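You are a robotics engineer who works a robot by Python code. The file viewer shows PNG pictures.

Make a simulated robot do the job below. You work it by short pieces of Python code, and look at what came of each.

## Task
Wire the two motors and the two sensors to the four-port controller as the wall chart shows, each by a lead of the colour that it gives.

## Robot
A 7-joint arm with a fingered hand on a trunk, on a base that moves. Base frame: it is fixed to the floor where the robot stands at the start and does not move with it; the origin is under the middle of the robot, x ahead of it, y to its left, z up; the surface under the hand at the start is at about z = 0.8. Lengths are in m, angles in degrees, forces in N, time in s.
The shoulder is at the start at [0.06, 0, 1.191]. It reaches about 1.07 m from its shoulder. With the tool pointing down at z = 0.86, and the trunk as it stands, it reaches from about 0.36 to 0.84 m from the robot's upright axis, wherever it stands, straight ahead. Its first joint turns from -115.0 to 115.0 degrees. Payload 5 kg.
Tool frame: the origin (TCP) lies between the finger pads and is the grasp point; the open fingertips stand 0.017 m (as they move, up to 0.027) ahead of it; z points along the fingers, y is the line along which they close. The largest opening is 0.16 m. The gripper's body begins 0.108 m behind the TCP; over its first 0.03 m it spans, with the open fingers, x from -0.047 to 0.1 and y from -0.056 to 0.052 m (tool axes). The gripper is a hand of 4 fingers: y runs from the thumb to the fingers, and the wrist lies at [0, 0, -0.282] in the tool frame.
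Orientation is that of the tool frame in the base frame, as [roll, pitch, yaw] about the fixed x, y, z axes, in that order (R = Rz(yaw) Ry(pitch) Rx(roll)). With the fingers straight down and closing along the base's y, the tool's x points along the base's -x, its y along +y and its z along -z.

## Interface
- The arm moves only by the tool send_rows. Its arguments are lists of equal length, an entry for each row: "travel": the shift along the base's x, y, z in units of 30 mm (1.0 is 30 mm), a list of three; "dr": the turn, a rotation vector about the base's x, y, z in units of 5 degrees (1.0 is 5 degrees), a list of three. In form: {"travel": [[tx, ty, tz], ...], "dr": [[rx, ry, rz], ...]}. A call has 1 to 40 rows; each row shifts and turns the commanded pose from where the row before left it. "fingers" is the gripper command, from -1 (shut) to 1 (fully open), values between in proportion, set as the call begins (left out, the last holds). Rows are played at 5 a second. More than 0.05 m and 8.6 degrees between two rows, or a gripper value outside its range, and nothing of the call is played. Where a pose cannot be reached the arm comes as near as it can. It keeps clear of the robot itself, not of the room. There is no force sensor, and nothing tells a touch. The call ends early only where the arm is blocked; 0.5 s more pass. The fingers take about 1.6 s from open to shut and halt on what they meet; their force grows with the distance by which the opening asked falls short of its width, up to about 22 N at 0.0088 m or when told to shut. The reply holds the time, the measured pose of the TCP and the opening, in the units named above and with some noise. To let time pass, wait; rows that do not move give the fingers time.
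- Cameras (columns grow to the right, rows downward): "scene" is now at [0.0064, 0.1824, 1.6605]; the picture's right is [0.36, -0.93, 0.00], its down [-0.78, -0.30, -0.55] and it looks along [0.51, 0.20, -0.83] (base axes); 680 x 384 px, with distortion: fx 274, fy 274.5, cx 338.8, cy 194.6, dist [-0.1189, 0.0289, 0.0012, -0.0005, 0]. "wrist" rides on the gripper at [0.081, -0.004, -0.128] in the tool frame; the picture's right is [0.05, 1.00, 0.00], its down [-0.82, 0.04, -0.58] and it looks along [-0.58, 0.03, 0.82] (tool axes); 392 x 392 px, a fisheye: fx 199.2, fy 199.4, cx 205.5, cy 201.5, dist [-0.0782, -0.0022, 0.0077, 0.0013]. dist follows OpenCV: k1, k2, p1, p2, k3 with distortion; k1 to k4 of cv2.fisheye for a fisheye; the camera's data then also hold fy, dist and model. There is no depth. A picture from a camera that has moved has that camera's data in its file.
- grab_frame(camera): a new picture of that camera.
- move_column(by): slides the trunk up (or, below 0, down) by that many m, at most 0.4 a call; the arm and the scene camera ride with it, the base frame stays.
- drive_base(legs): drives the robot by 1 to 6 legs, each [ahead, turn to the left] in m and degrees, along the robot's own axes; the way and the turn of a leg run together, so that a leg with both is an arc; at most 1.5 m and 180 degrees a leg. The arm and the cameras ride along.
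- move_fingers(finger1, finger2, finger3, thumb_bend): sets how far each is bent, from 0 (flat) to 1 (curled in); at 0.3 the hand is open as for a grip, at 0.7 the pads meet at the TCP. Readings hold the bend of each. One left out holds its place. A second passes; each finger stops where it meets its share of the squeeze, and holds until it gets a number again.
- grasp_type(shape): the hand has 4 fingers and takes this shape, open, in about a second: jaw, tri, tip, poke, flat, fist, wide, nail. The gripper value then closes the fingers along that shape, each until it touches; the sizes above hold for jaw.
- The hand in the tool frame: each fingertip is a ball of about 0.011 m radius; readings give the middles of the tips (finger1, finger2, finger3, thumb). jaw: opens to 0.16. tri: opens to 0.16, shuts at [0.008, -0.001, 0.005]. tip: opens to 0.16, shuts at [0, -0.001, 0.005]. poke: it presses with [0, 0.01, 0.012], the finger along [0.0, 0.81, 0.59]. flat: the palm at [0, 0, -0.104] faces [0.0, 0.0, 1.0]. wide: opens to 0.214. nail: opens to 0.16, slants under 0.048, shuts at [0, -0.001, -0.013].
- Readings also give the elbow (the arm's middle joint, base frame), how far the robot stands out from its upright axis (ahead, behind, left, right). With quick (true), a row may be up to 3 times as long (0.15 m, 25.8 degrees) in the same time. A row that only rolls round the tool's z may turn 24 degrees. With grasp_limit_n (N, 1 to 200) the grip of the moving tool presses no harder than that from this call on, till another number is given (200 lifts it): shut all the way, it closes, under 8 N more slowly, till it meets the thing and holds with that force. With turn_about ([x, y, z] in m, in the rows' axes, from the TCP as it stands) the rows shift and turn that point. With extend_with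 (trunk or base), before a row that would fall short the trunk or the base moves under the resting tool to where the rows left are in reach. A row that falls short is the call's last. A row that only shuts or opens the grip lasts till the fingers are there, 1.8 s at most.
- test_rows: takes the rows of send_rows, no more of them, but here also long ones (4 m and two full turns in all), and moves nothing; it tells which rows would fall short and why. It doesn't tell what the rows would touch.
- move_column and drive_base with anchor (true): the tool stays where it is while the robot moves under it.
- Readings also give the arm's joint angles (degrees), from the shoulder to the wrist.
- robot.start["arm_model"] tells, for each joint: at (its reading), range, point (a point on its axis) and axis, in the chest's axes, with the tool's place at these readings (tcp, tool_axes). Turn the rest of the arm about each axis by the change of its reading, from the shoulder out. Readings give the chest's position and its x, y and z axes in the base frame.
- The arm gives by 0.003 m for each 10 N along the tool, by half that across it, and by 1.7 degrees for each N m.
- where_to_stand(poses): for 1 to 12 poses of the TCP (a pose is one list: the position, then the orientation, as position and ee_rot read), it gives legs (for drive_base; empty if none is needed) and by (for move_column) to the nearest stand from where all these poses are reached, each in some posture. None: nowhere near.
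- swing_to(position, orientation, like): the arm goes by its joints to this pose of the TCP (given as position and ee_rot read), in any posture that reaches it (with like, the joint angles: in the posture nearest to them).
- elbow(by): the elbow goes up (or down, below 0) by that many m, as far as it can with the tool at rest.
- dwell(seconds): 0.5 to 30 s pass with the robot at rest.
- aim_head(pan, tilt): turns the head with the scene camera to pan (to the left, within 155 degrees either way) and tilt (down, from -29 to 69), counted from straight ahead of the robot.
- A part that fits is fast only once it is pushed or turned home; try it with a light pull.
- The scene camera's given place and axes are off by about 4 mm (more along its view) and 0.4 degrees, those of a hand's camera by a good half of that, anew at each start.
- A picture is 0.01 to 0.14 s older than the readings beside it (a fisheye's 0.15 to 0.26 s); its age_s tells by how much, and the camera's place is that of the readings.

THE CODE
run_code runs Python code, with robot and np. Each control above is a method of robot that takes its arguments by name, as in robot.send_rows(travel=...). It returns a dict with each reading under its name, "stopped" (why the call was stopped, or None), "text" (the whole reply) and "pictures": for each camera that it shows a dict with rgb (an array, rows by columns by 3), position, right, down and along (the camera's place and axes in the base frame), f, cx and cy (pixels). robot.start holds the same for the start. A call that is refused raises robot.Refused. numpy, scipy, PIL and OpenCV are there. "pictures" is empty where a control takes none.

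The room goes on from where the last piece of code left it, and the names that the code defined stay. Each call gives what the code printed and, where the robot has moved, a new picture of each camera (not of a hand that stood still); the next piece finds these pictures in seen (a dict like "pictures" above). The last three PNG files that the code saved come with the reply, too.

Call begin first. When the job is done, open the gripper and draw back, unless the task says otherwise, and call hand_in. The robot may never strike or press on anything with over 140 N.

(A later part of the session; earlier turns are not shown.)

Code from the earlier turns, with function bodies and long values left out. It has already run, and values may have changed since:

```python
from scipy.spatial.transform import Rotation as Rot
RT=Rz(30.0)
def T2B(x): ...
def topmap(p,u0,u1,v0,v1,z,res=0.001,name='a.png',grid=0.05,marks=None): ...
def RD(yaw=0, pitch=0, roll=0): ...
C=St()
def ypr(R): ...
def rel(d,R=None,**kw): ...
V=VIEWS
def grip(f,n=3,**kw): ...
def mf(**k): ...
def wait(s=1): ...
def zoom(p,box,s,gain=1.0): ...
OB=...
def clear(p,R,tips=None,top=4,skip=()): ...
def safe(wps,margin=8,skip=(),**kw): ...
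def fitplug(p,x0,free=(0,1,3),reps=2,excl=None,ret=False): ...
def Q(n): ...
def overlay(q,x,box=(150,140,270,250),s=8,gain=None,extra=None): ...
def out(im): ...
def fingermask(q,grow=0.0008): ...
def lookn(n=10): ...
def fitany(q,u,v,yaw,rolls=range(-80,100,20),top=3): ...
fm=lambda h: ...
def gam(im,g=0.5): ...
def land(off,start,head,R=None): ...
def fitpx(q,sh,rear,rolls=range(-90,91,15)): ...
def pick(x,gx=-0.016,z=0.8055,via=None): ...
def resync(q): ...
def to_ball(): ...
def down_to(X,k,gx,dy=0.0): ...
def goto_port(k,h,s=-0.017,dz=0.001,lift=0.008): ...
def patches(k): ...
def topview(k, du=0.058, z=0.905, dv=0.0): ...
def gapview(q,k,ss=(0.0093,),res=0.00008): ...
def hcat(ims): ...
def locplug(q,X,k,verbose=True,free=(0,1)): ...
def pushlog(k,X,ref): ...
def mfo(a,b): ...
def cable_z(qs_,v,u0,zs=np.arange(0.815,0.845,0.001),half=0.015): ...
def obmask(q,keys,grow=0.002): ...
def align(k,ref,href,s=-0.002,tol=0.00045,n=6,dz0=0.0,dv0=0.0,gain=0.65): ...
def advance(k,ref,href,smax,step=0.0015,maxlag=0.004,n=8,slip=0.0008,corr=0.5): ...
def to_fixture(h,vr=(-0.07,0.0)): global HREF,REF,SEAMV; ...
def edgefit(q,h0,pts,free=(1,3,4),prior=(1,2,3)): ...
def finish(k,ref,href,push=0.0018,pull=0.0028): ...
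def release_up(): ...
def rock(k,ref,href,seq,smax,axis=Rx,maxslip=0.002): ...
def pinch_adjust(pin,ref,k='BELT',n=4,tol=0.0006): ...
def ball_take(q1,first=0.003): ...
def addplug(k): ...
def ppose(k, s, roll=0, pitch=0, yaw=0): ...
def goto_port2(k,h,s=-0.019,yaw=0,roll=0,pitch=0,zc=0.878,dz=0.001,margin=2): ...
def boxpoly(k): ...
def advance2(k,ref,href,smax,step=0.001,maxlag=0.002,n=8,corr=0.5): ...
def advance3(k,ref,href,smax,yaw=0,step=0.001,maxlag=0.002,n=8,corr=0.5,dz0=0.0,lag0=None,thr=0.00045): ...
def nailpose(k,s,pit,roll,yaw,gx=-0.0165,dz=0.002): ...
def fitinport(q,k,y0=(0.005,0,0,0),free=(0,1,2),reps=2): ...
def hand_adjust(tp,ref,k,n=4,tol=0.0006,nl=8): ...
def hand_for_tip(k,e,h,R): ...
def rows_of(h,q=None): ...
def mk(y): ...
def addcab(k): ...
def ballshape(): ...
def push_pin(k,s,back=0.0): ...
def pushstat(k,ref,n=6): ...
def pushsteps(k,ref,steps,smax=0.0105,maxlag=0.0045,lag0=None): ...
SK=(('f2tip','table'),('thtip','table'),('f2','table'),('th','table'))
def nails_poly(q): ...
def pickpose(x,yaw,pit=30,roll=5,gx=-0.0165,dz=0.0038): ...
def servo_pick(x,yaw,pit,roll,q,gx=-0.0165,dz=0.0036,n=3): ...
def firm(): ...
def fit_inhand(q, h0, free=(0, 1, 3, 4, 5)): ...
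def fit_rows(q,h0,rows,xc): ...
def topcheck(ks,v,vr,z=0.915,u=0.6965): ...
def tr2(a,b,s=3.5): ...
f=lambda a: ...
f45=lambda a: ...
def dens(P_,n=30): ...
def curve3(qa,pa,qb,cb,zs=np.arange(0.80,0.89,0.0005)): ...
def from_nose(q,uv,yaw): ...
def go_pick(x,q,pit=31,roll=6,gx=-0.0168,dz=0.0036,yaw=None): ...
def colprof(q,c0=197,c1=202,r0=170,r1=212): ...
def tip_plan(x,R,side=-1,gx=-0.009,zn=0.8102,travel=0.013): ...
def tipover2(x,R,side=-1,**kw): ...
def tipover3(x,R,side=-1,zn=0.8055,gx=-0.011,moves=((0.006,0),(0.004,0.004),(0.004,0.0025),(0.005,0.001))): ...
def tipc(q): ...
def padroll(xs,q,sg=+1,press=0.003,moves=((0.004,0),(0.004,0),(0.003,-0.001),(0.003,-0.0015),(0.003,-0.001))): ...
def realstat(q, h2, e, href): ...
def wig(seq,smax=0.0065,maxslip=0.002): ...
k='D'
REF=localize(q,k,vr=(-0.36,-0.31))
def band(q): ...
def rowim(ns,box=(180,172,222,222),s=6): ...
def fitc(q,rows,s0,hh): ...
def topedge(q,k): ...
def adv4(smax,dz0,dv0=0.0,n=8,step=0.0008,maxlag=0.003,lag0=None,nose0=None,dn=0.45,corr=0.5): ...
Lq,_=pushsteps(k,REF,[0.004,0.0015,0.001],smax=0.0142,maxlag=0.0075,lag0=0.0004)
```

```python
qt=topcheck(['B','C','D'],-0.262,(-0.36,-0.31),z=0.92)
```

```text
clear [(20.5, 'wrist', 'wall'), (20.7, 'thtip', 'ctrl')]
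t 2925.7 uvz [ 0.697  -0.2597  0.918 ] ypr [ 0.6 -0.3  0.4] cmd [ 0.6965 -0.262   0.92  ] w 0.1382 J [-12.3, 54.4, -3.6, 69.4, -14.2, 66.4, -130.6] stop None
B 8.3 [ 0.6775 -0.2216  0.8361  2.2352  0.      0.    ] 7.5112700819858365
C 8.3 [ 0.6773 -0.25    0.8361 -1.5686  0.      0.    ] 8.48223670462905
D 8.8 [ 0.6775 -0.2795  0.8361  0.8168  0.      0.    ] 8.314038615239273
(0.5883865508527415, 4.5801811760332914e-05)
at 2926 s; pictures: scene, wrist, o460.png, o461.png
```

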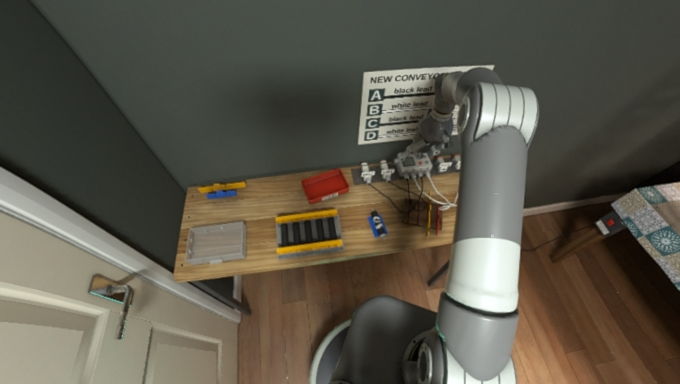

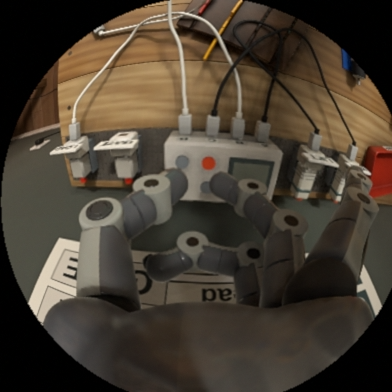

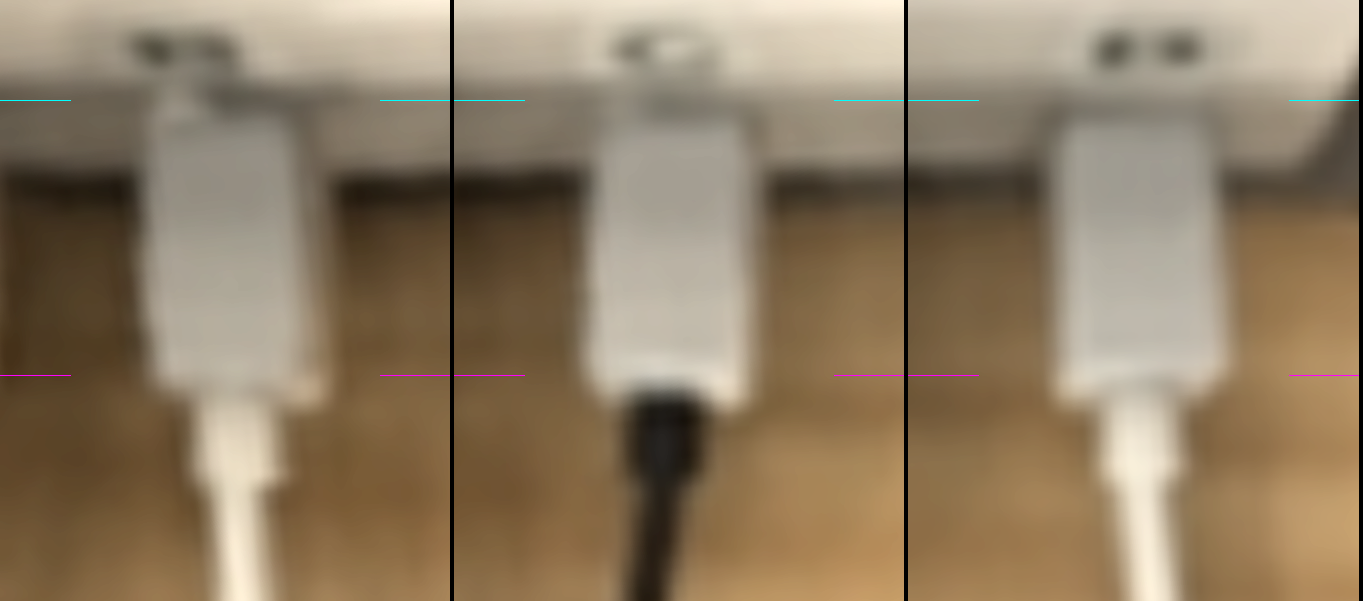

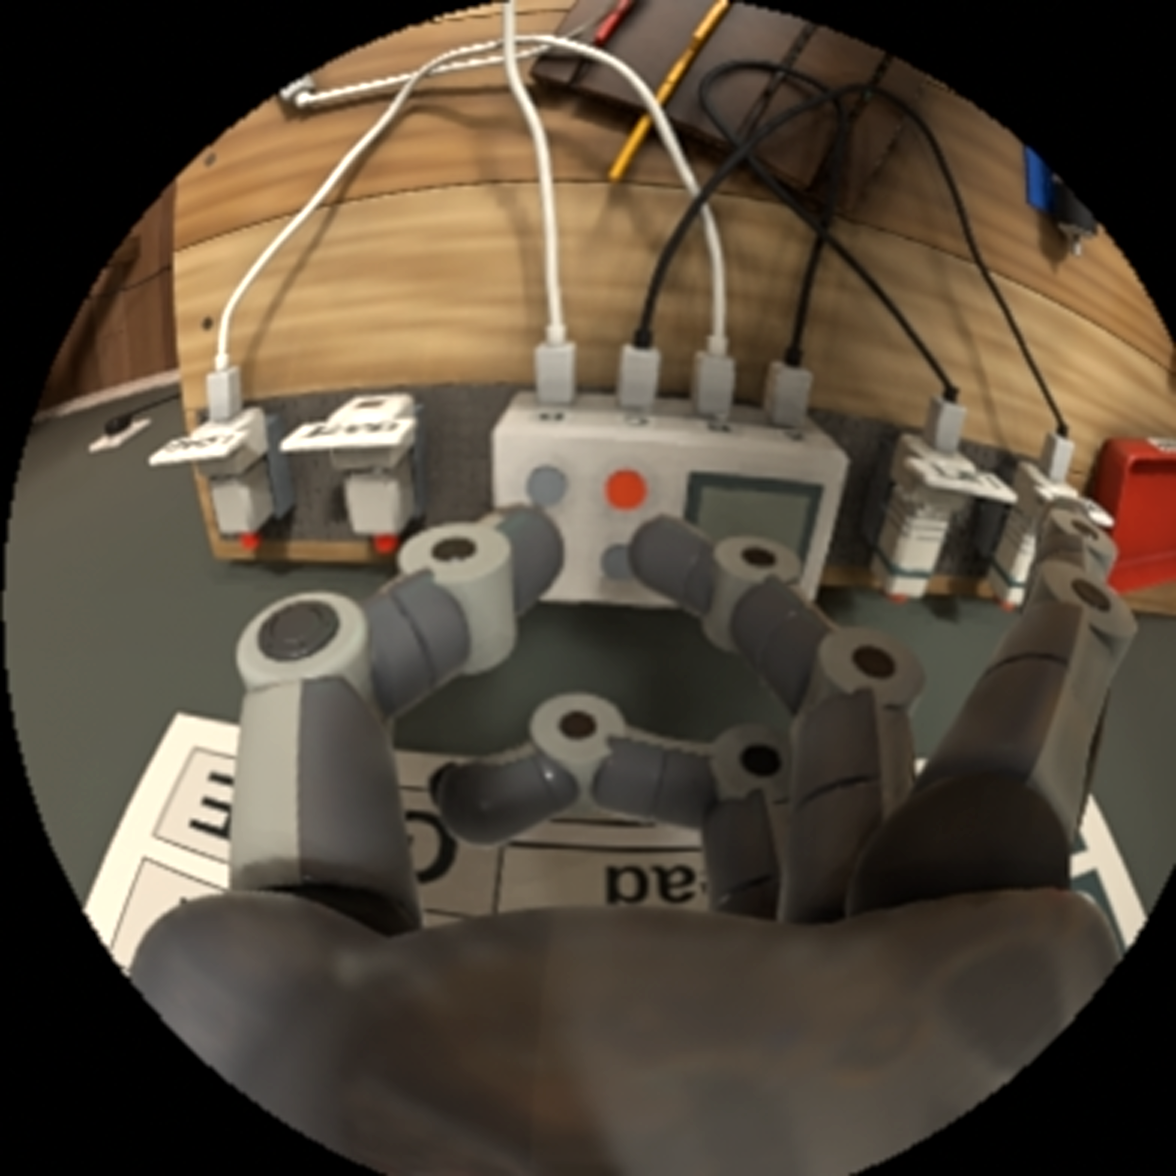

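```python
safe([([0.66,-0.29,0.96],RD(0,0,0),0.015),([0.57,-0.36,0.96],RD(-5,0,0),0.015)],margin=8)
q=lookn(8); out(zoom(q,(0,0,392,392),3,1.2))
out(topmap(q,0.39,0.70,-0.50,-0.17,0.805,0.0003,None))
```

```text
clear [(26.6, 'wrist', 'wall'), (31.6, 'body', 'wall')]
t 2929.3 uvz [ 0.5724 -0.3574  0.9598] ypr [-4.9  0.1  0.5] cmd [ 0.57 -0.36  0.96] w 0.1382 J [-1.2, 41.3, -5.2, 87.6, -11.1, 60.3, -137.3] stop None
at 2930 s; pictures: scene, wrist, o462.png, o463.png
```

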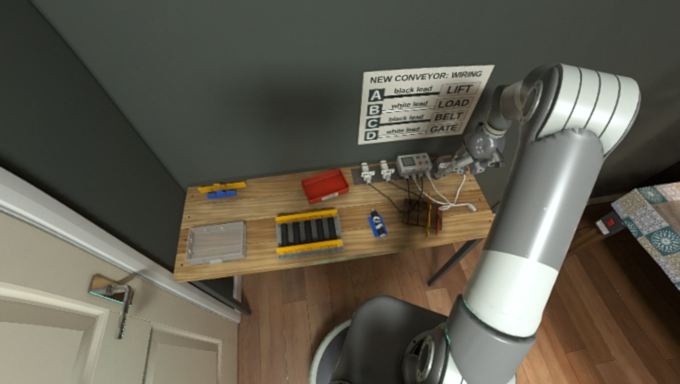

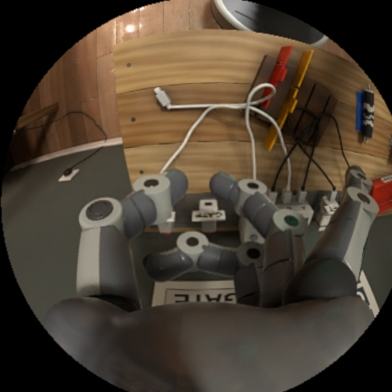

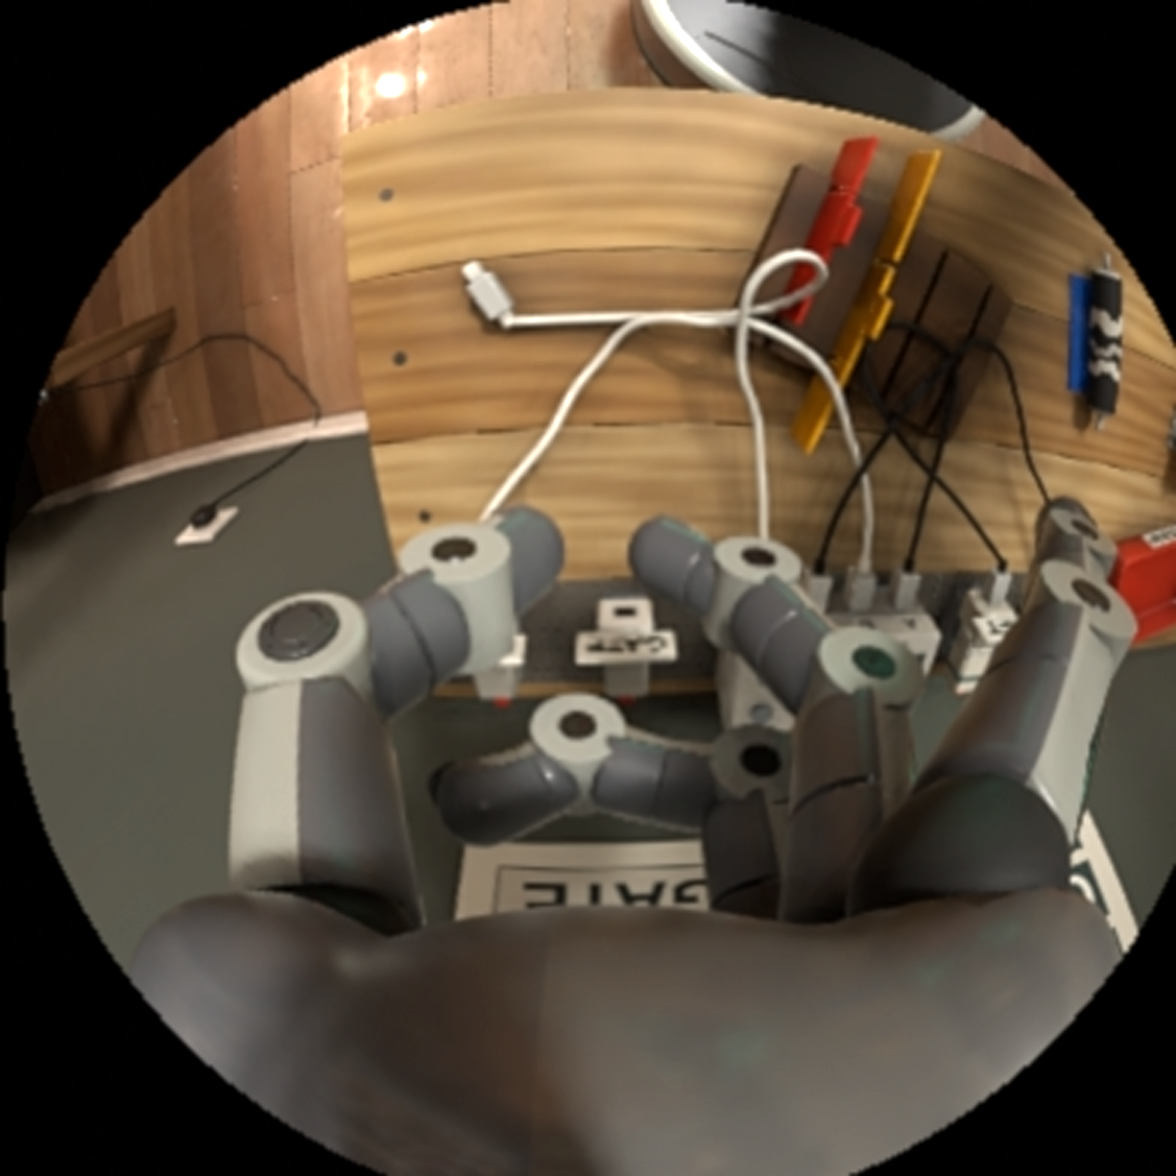

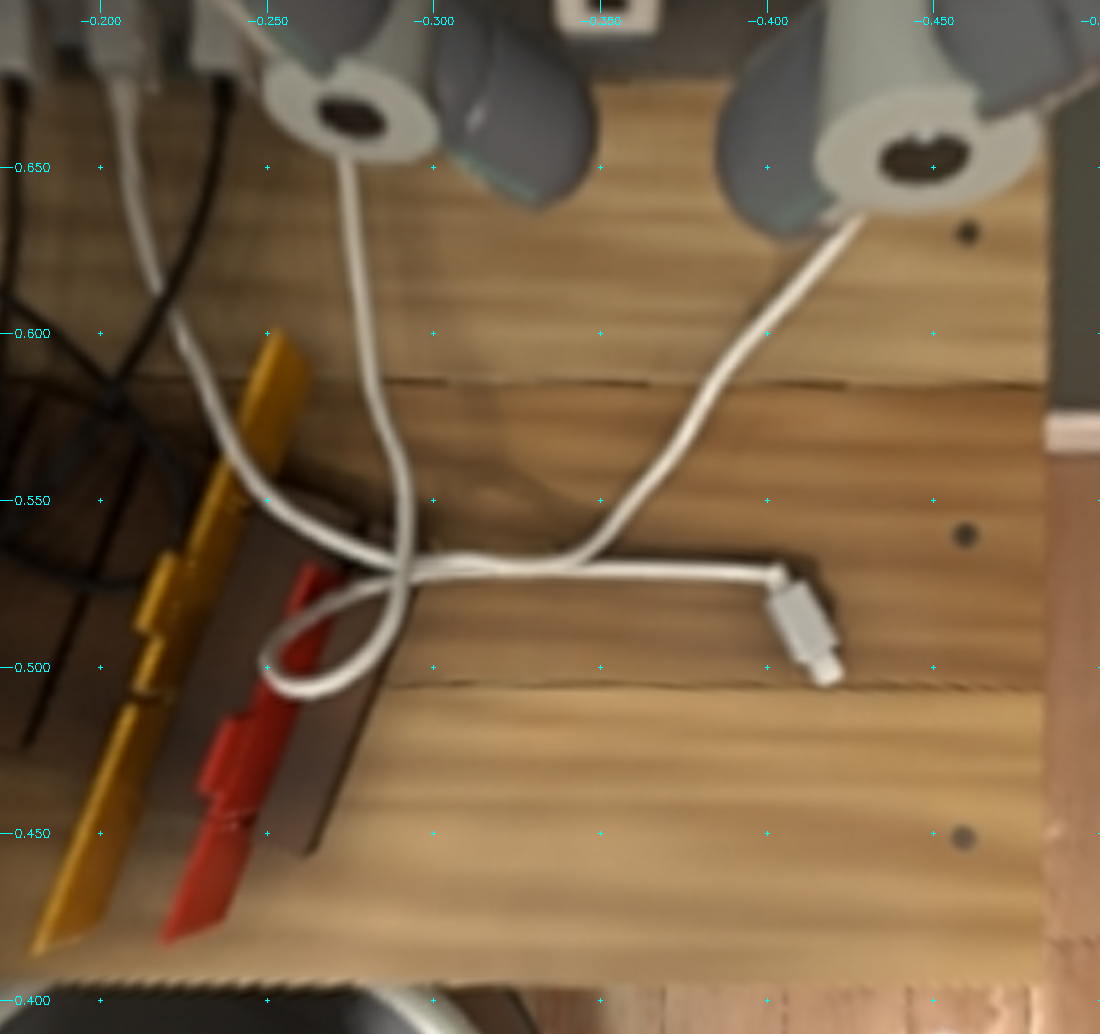

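```python
C.last=robot.grasp_type(shape='nail'); grip(-0.79,8,grasp_limit_n=5)
for i in range(6):
    if C.last['bend'][2]<0.1: break
    C.last=robot.dwell(seconds=2)
print(C.last['bend'],C.last['fingertips'])
safe([([0.565,-0.405,0.93],RD(-10,0,0),0.012),([0.555,-0.41,0.885],RD(-10,0,0),0.01)],margin=8)
q=lookn(10); out(zoom(q,(0,0,392,392),3,1.1)); out(topmap(q,0.47,0.56,-0.45,-0.36,0.810,0.0001,None,grid=0.02))
```

```text
f -0.79 w 0.0161 bend [0.02, 0.71, 0.02, 0.57] tips [[0.0298, 0.1226, -0.0128], [-0.0005, 0.0198, -0.0125], [-0.0296, 0.1236, -0.0155], [-0.0006, -0.0217, -0.013]] 
[0.02, 0.71, 0.02, 0.57] [[0.0298, 0.1226, -0.0128], [-0.0005, 0.0198, -0.0125], [-0.0296, 0.1236, -0.0155], [-0.0006, -0.0217, -0.013]]
clear [(47.9, 'f1', 'cb2'), (48.0, 'f1', 'cb3')]
t 2937.7 uvz [ 0.5572 -0.4061  0.8825] ypr [-9.3 -0.2  0.5] cmd [ 0.555 -0.41   0.885] w 0.0161 J [2.7, 50.1, -6.3, 84.0, -7.1, 54.5, -136.9] stop None
at 2938 s; pictures: scene, wrist, o464.png, o465.png
```

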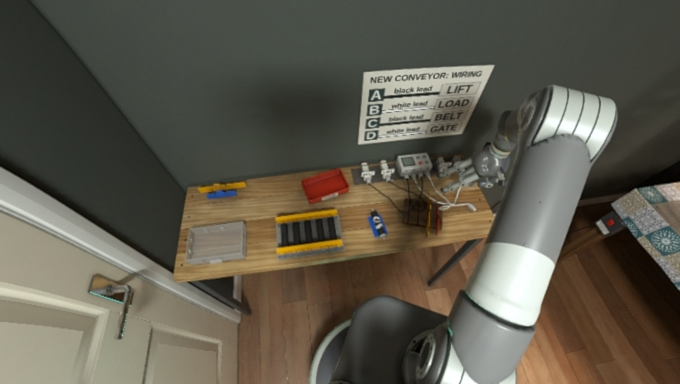

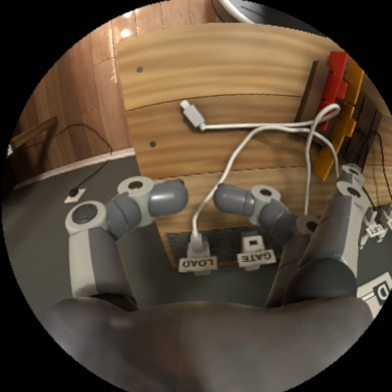

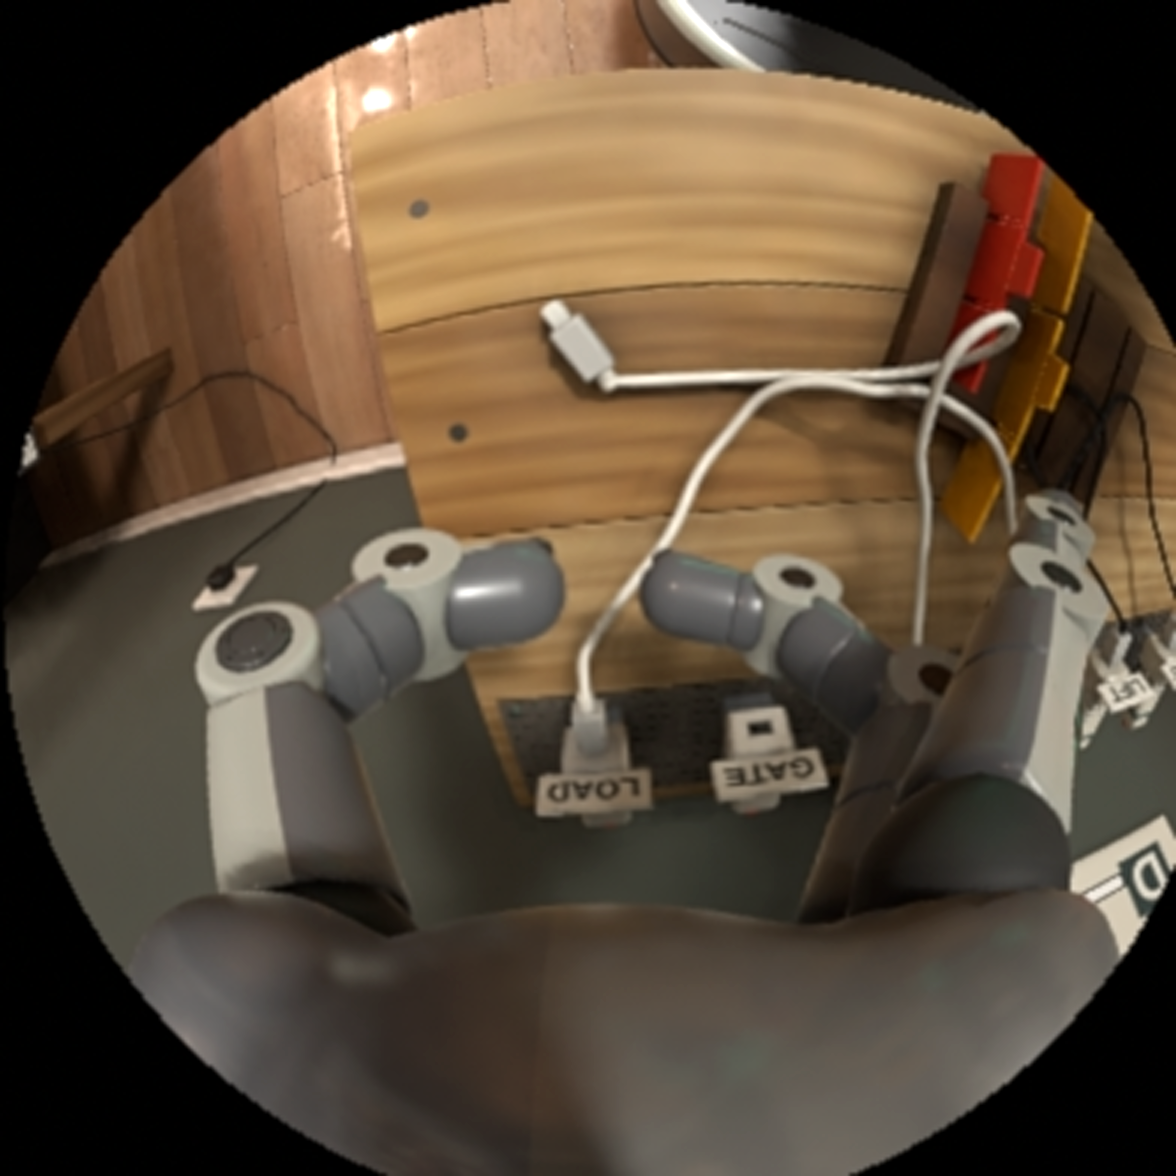

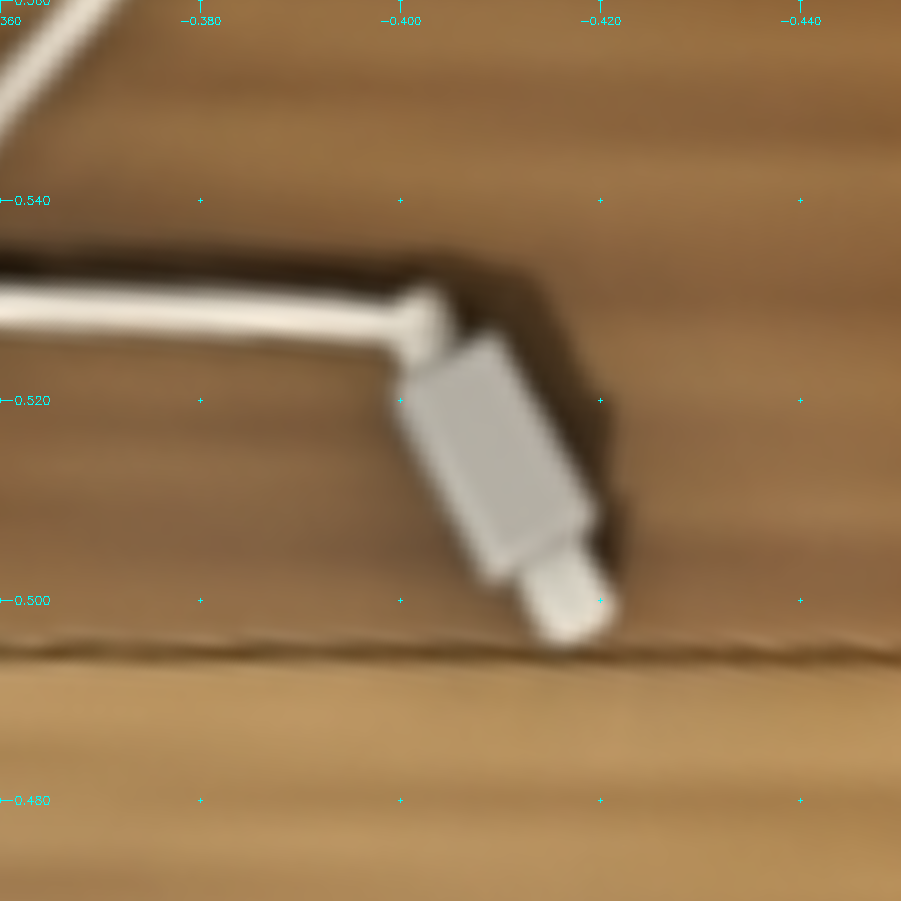

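```python
xs=fitany(q,0.505,-0.414,-150,rolls=(0,-90))
out(overlay(q,xs,box=(170,90,220,140),s=14))
print(ypr(q['hand'][1]))
```

```text
11.0 [   0.5045   -0.4147    0.8065 -150.7847    0.      -90.    ]
12.6 [   0.5046   -0.4144    0.8056 -151.2624    0.        0.    ]
[-9.3519 -0.0883  0.6636]
at 2938 s; pictures: o466.png
```

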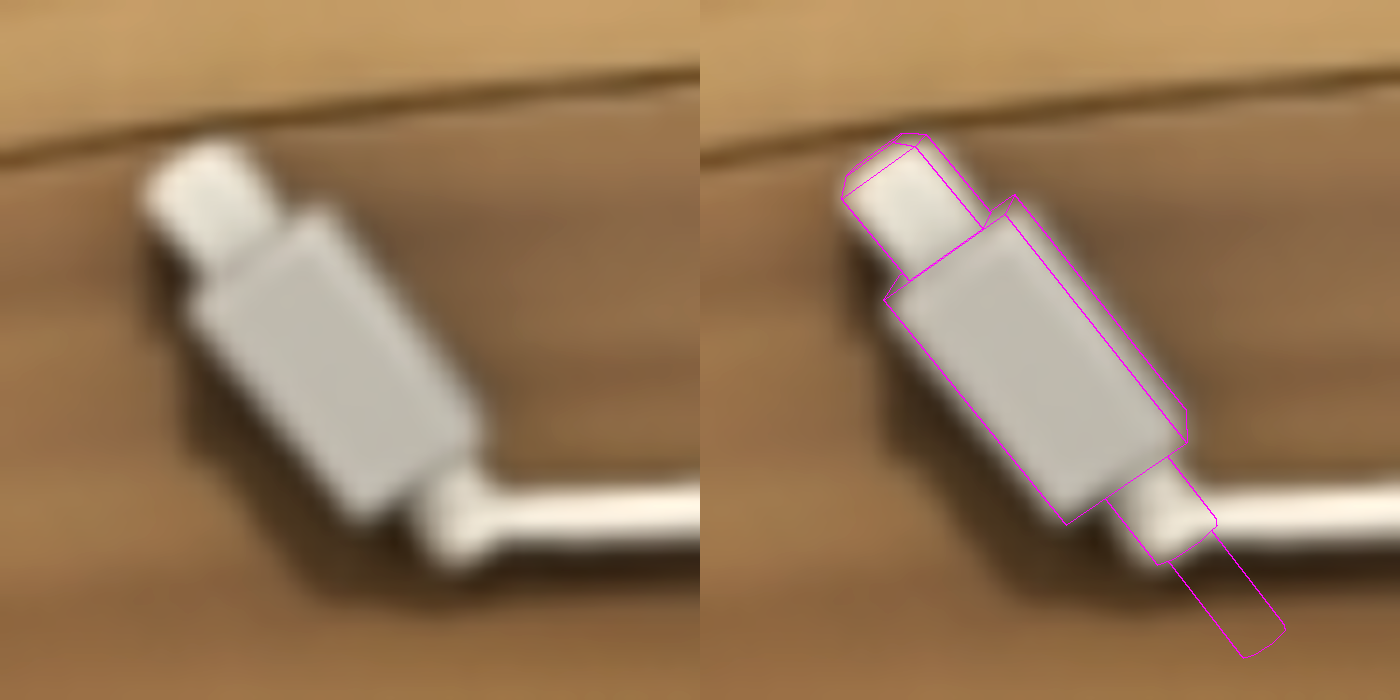

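```python
T_n=np.array(C.last['fingertips'])
for xy in ((0.510,-0.425),(0.498,-0.404),(0.48,-0.43)):
  for yaw in (-165,-150,-135):
    x_=np.array([xy[0],xy[1],0.8056,-150,0,0]); p,R=pickpose(x_,yaw,31,6)
    t=robot.where_to_stand(poses=[list(map(float,T2B(p).ravel()))+list(map(float,Rot.from_matrix(RT@R).as_euler('xyz',degrees=True)))])
    print(xy,yaw,clear(p,R,tips=T_n,top=3,skip=SK),t['text'][:120])
print([ (n,np.round(OB[n][0],3),np.round(OB[n][1],3)) for n in OB if n.startswith('cb')])
```

```text
(0.51, -0.425) -165 [(-4.5, 'th', 'cb4'), (-2.4, 'th', 'cb3'), (-1.3, 'cam', 'GATElab')] legs: [[0.075, 0.0]]
by: 0.0
(0.51, -0.425) -150 [(6.9, 'th', 'cb4'), (7.2, 'th', 'cb3'), (9.6, 'cam', 'GATElab')] legs: [[0.075, 0.0]]
by: 0.0
(0.51, -0.425) -135 [(7.3, 'f1', 'cabLOAD'), (7.9, 'f1', 'table'), (12.2, 'f1', 'cb6')] legs: []
by: -0.1
(0.498, -0.404) -165 [(0.4, 'th', 'cb3'), (2.5, 'th', 'cb4'), (8.5, 'cam', 'GATElab')] legs: [[0.075, 0.0]]
by: 0.0
(0.498, -0.404) -150 [(7.9, 'f1', 'table'), (17.1, 'th', 'cb3'), (18.6, 'th', 'cb4')] legs: [[0.075, 0.0]]
by: 0.0
(0.498, -0.404) -135 [(3.5, 'f1', 'cabLOAD'), (6.0, 'f1', 'cb6'), (7.9, 'f1', 'table')] legs: []
by: 0.0
(0.48, -0.43) -165 [(17.8, 'th', 'cb4'), (18.2, 'th', 'cb3'), (18.5, 'cam', 'cb6')] legs: [[0.075, 0.0]]
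by: 0.0
(0.48, -0.43) -150 [(21.1, 'f1', 'table'), (28.3, 'cam', 'cb5'), (31.6, 'cam', 'cb6')] legs: [[0.075, 0.0]]
by: 0.0
(0.48, -0.43) -135 [(7.9, 'f1', 'table'), (26.7, 'cam', 'cb3'), (28.1, 'cam', 'cb2')] legs: []
by: 0.0
[('cb0', array([ 0.625, -0.228,  0.826]), array([0.016, 0.003, 0.014])), ('cb1', array([ 0.592, -0.246,  0.826]), array([0.021, 0.003, 0.014])), ('cb2', array([ 0.562, -0.274,  0.826]), array([0.02 , 0.003, 0.014])), ('cb3', array([ 0.544, -0.312,  0.826]), array([0.023, 0.003, 0.014])), ('cb4', array([ 0.554, -0.35 ,  0.826]), array([0.022, 0.003, 0.014])), ('cb5', array([ 0.59 , -0.38 ,  0.826]), array([0.025, 0.003, 0.014])), ('cb6', array([ 0.628, -0.41 ,  0.826]), array([0.023, 0.003, 0.014]))]
at 2938 s; pictures: scene, wrist
```

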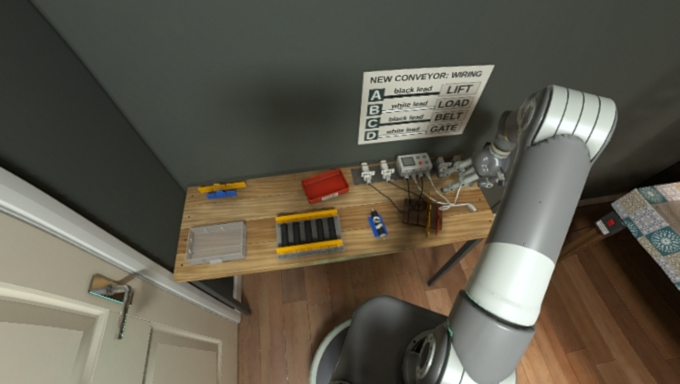

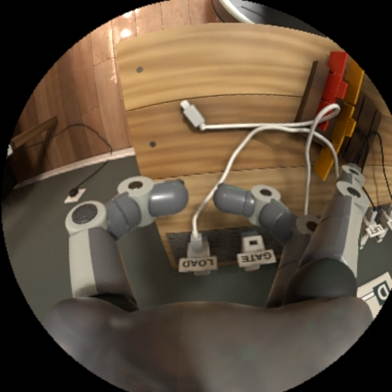

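```python
o=[]
for n in list(V):
    try: qq=Q(n)
    except: continue
    p,R=qq['hand']; a=ypr(R)
    if p[2]<0.818 and abs(a[1])<8: o.append((n,np.round(p*1e3,1).tolist(),np.round(a).tolist(),qq['read']['grip_width']))
for a in o[-25:]: print(a)
for yaw in (-151,-135,-120,29):
    p,R=pickpose(xs,yaw,0,0,gx=-0.010,dz=0.004); print(yaw,clear(p,R,tips=T_n,top=4,skip=SK))
```

```text
('v388', [631.4, -123.1, 807.4], [-0.0, -0.0, 1.0], 0.0056)
('v447', [451.4, -352.2, 815.3], [-123.0, 0.0, 0.0], 0.0221)
('v448', [451.2, -353.6, 806.5], [-123.0, 0.0, 0.0], 0.0221)
('v449', [451.3, -353.7, 806.5], [-123.0, 0.0, 0.0], 0.0221)
('v450', [452.3, -355.5, 809.0], [-123.0, 0.0, 1.0], 0.0049)
('v747', [625.2, -336.5, 813.7], [155.0, -5.0, 4.0], 0.0317)
('v748', [625.1, -337.3, 806.1], [155.0, -5.0, 4.0], 0.0317)
('v749', [625.1, -337.3, 806.1], [155.0, -5.0, 4.0], 0.0197)
('v750', [625.1, -337.2, 806.1], [155.0, -5.0, 4.0], 0.0059)
('v751', [625.1, -337.2, 806.1], [155.0, -5.0, 4.0], 0.0059)
('v752', [625.1, -337.4, 805.6], [155.0, -5.0, 4.0], 0.0167)
('v753', [630.7, -339.0, 802.9], [155.0, -5.0, 4.0], 0.0167)
('v754', [630.8, -339.3, 803.6], [155.0, -5.0, 4.0], 0.008)
('v755', [624.2, -342.3, 816.2], [155.0, -5.0, 4.0], 0.0059)
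('v756', [577.6, -425.1, 816.7], [-170.0, -5.0, 4.0], 0.0046)
('v757', [564.7, -415.6, 816.0], [-150.0, -5.0, 4.0], 0.0044)
('v758', [564.5, -414.7, 808.7], [-150.0, -5.0, 4.0], 0.0049)
('v759', [563.5, -416.0, 806.6], [-150.0, -5.0, 4.0], 0.0123)
('v760', [563.5, -416.0, 806.6], [-150.0, -5.0, 4.0], 0.0249)
('v1078', [522.3, 361.0, 814.8], [-114.0, 0.0, 3.0], 0.0196)
('v1079', [522.9, 362.8, 810.8], [-114.0, 0.0, 3.0], 0.0196)
('v1080', [523.0, 362.8, 811.0], [-114.0, 0.0, 3.0], 0.0043)
('v1081', [522.4, 361.7, 814.7], [-114.0, 0.0, 3.0], 0.1161)
('v1083', [530.9, 343.0, 810.1], [-78.0, 0.0, 3.0], 0.1161)
('v1084', [531.0, 343.1, 810.1], [-78.0, 0.0, 3.0], 0.017)
-151 [(18.9, 'f1', 'table'), (41.1, 'th', 'cb4'), (41.9, 'th', 'cb3'), (43.9, 'f3', 'table')]
-135 [(12.4, 'f1', 'table'), (30.8, 'f1', 'cabLOAD'), (32.1, 'f3', 'table'), (39.0, 'f1', 'cb6')]
-120 [(1.9, 'f1', 'cabLOAD'), (9.7, 'f1', 'cb6'), (12.4, 'f1', 'table'), (15.1, 'f1', 'plugLOAD')]
29 [(7.6, 'f3', 'rack'), (12.4, 'f1', 'table'), (14.9, 'f3', 'rtab'), (15.1, 'f3', 'table')]
at 2938 s; pictures: none, as the robot has not moved
```

```python
p,R=pickpose(xs,-151,0,3,gx=-0.010,dz=0.0028)
P1=np.r_[p[:2],0.92]
safe([([0.53,-0.41,0.92],RD(-20,0,0),0.012),(P1,RD(-90,0,2),0.012),(P1,R,0.012)],margin=10,dstep=7)
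safe([(p+[-0.002,-0.003,0.02],R,0.012)],margin=6,skip=SK)
q=lookn(6); xs2,rms,fv=fitplug(q,xs,free=(0,1,3),excl=fingermask(q)); print(xs2,rms,np.round(q['hand'][0]-p,4))
out(overlay(q,xs2,box=(150,130,260,230),s=8))
```

```text
clear [(56.7, 'f1', 'cb2'), (56.8, 'f1', 'cb3')]
t 2943.4 uvz [ 0.5151 -0.4072  0.9193] ypr [-150.8    0.2    3.5] cmd [ 0.5136 -0.4105  0.92  ] w 0.0161 J [-21.8, 49.3, -42.4, 95.7, 26.1, 56.1, -21.6] stop None
clear [(41.9, 'f1', 'table'), (46.8, 'th', 'cb4')]
t 2945.4 uvz [ 0.5129 -0.4129  0.8266] ypr [-150.7    0.2    3.4] cmd [ 0.5116 -0.4135  0.8284] w 0.0161 J [-17.5, 57.8, -36.8, 94.1, 34.4, 47.8, -23.3] stop None
[   0.5049   -0.4147    0.8065 -152.7764    0.      -90.    ] 18.338394165958455 [-0.0005 -0.0022  0.0191]
at 2946 s; pictures: scene, wrist, o467.png
```

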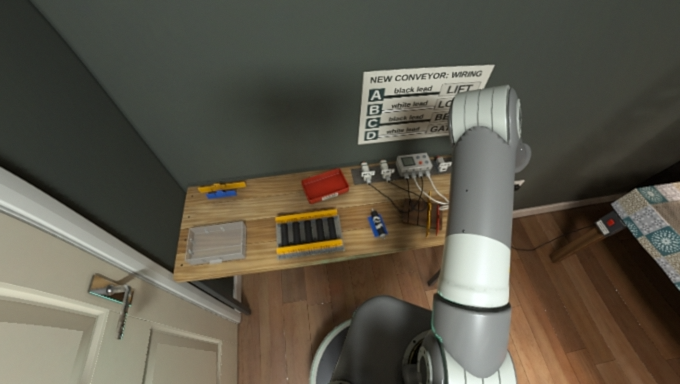

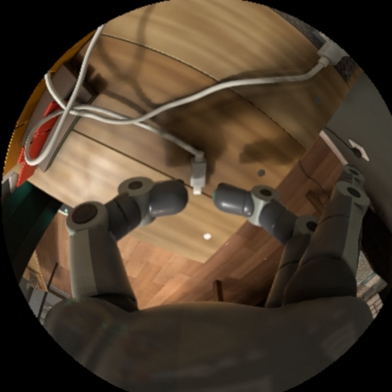

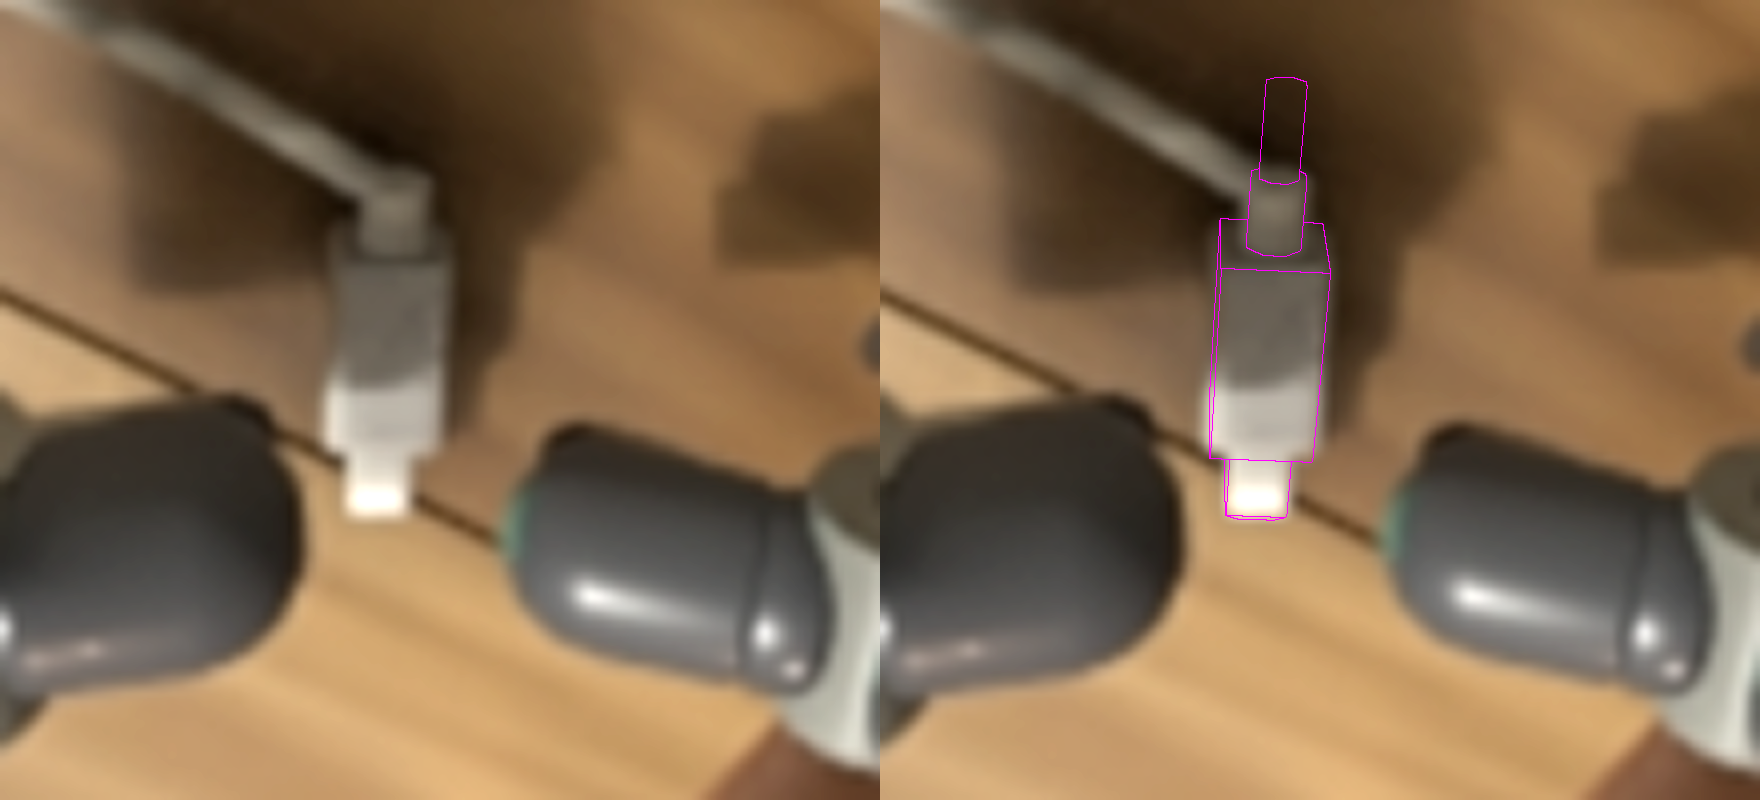

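```python
p,R=pickpose(xs2,-151,0,3,gx=-0.010,dz=0.0028)
rel(p+[0,0,0.007]-q['hand'][0],step=0.004,verbose=False); q=lookn(3)
rel((p-q['hand'][0]),step=0.002,verbose=False); q=lookn(4); print(np.round((q['hand'][0]-p)*1e3,1)); a1=zoom(q,(160,140,245,230),6,1.3)
grip(-1,6,grasp_limit_n=5); q2=lookn(3); a2=zoom(q2,(160,140,245,230),6,1.3)
rel([0,0,0.008],step=0.003,verbose=False); q3=lookn(3); a3=zoom(q3,(160,140,245,230),6,1.3); print(C.last['grip_width'])
out(hcat([a1,a2,a3]))
```

```text
[ 1.1  1.  -0.5]
f -1 w 0.0047 bend [0.18, 0.74, 0.22, 0.59] tips [[0.0303, 0.1044, 0.0007], [0.0003, 0.0113, -0.0118], [-0.0306, 0.1012, 0.0002], [0.0003, -0.016, -0.0139]] 
0.0044
at 2953 s; pictures: scene, wrist, o468.png
```

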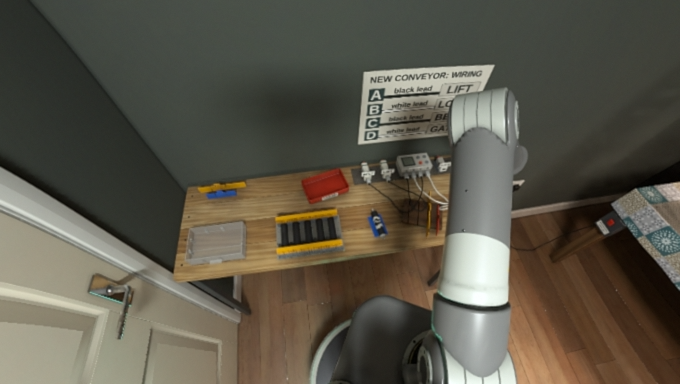

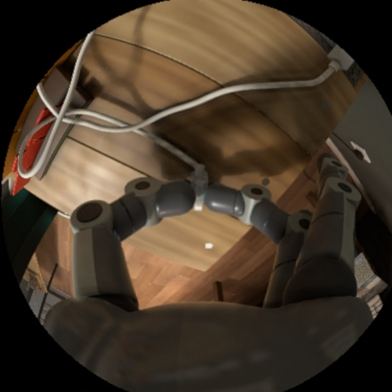

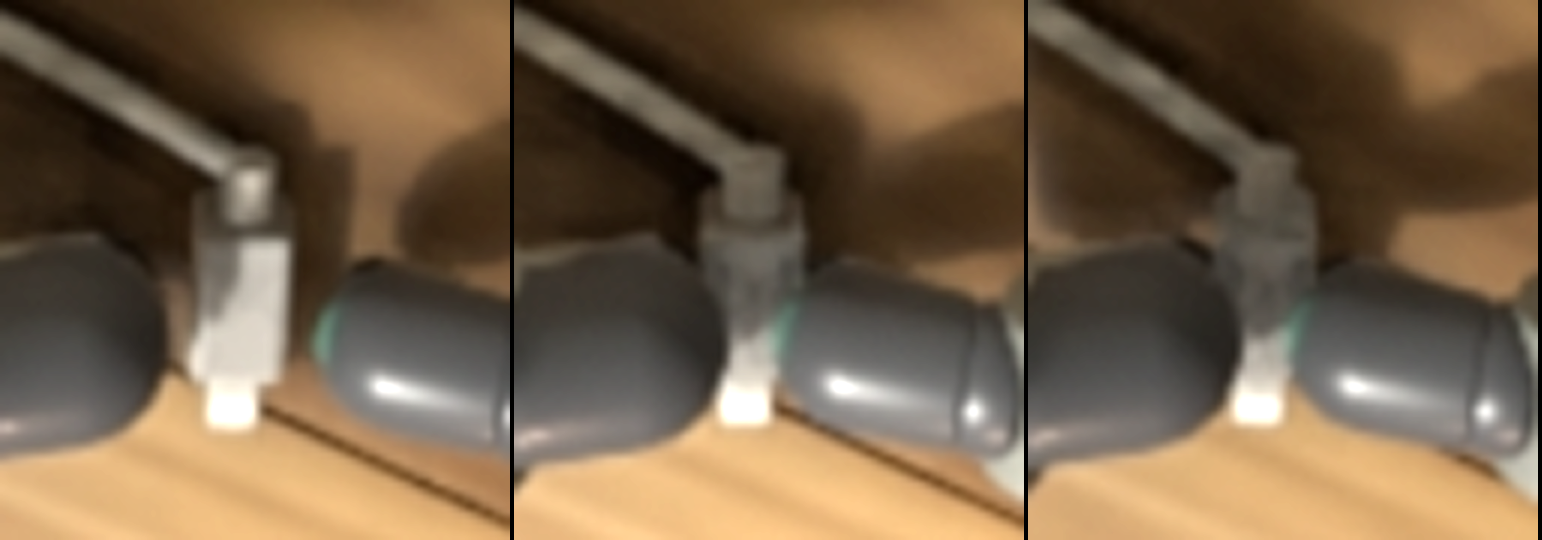

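```python
rel([0,0,0.006],step=0.003,verbose=False)
grip(-1,4,grasp_limit_n=12); mf(finger1=0.0,finger3=0.0); wait(1.0)
ims=[lookn(3)]
for P_,y in (([0.49,-0.42,0.824],-140),([0.465,-0.43,0.824],-120),([0.45,-0.44,0.824],-100)):
    safe([(P_,RD(y,0,3),0.005)],margin=5,dstep=4,skip=SK); ims.append(lookn(3))
out(np.vstack([np.hstack([zoom(x,(0,0,392,300),2,1.2) for x in ims[:2]]),np.hstack([zoom(x,(0,0,392,300),2,1.2) for x in ims[2:]])]))
```

```text
f -1 w 0.0033 bend [0.26, 0.74, 0.26, 0.6] tips [[0.0301, 0.0963, 0.0042], [0.0003, 0.0113, -0.0118], [-0.0299, 0.095, 0.0041], [0.0003, -0.016, -0.0139]] 
{'finger1': 0.0, 'finger3': 0.0} w 0.1171 bend [0.12, 0.74, 0.12, 0.6] tips [[0.0301, 0.1133, -0.006], [0.0003, 0.0113, -0.0118], [-0.0293, 0.1129, -0.0059], [0.0002, -0.016, -0.0124]] 
w 0.1194 bend [0.1, 0.74, 0.1, 0.6] tips [[0.0301, 0.1151, -0.008], [0.0003, 0.0113, -0.0118], [-0.0301, 0.1158, -0.0082], [0.0002, -0.016, -0.0124]]
clear [(28.2, 'f1', 'table'), (47.3, 'f3', 'table')]
t 2958.9 uvz [ 0.4912 -0.4167  0.8224] ypr [-139.6    0.3    3.6] cmd [ 0.49  -0.42   0.824] w 0.1194 J [-13.8, 55.6, -33.3, 97.2, 34.3, 43.6, -35.5] stop None
clear [(28.0, 'f1', 'table'), (37.8, 'f3', 'table')]
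t 2960.8 uvz [ 0.466  -0.4279  0.8242] ypr [-119.8    0.2    3.6] cmd [ 0.465 -0.43   0.824] w 0.1194 J [-6.3, 52.3, -26.6, 99.8, 29.9, 39.5, -54.6] stop None
clear [(28.0, 'f1', 'table'), (28.5, 'f3', 'table')]
t 2962.8 uvz [ 0.4522 -0.439   0.822 ] ypr [-99.7  -0.1   3.5] cmd [ 0.45  -0.44   0.824] w 0.1194 J [0.2, 51.0, -21.2, 99.5, 24.9, 38.8, -73.5] stop None
at 2963 s; pictures: scene, wrist, o469.png
```

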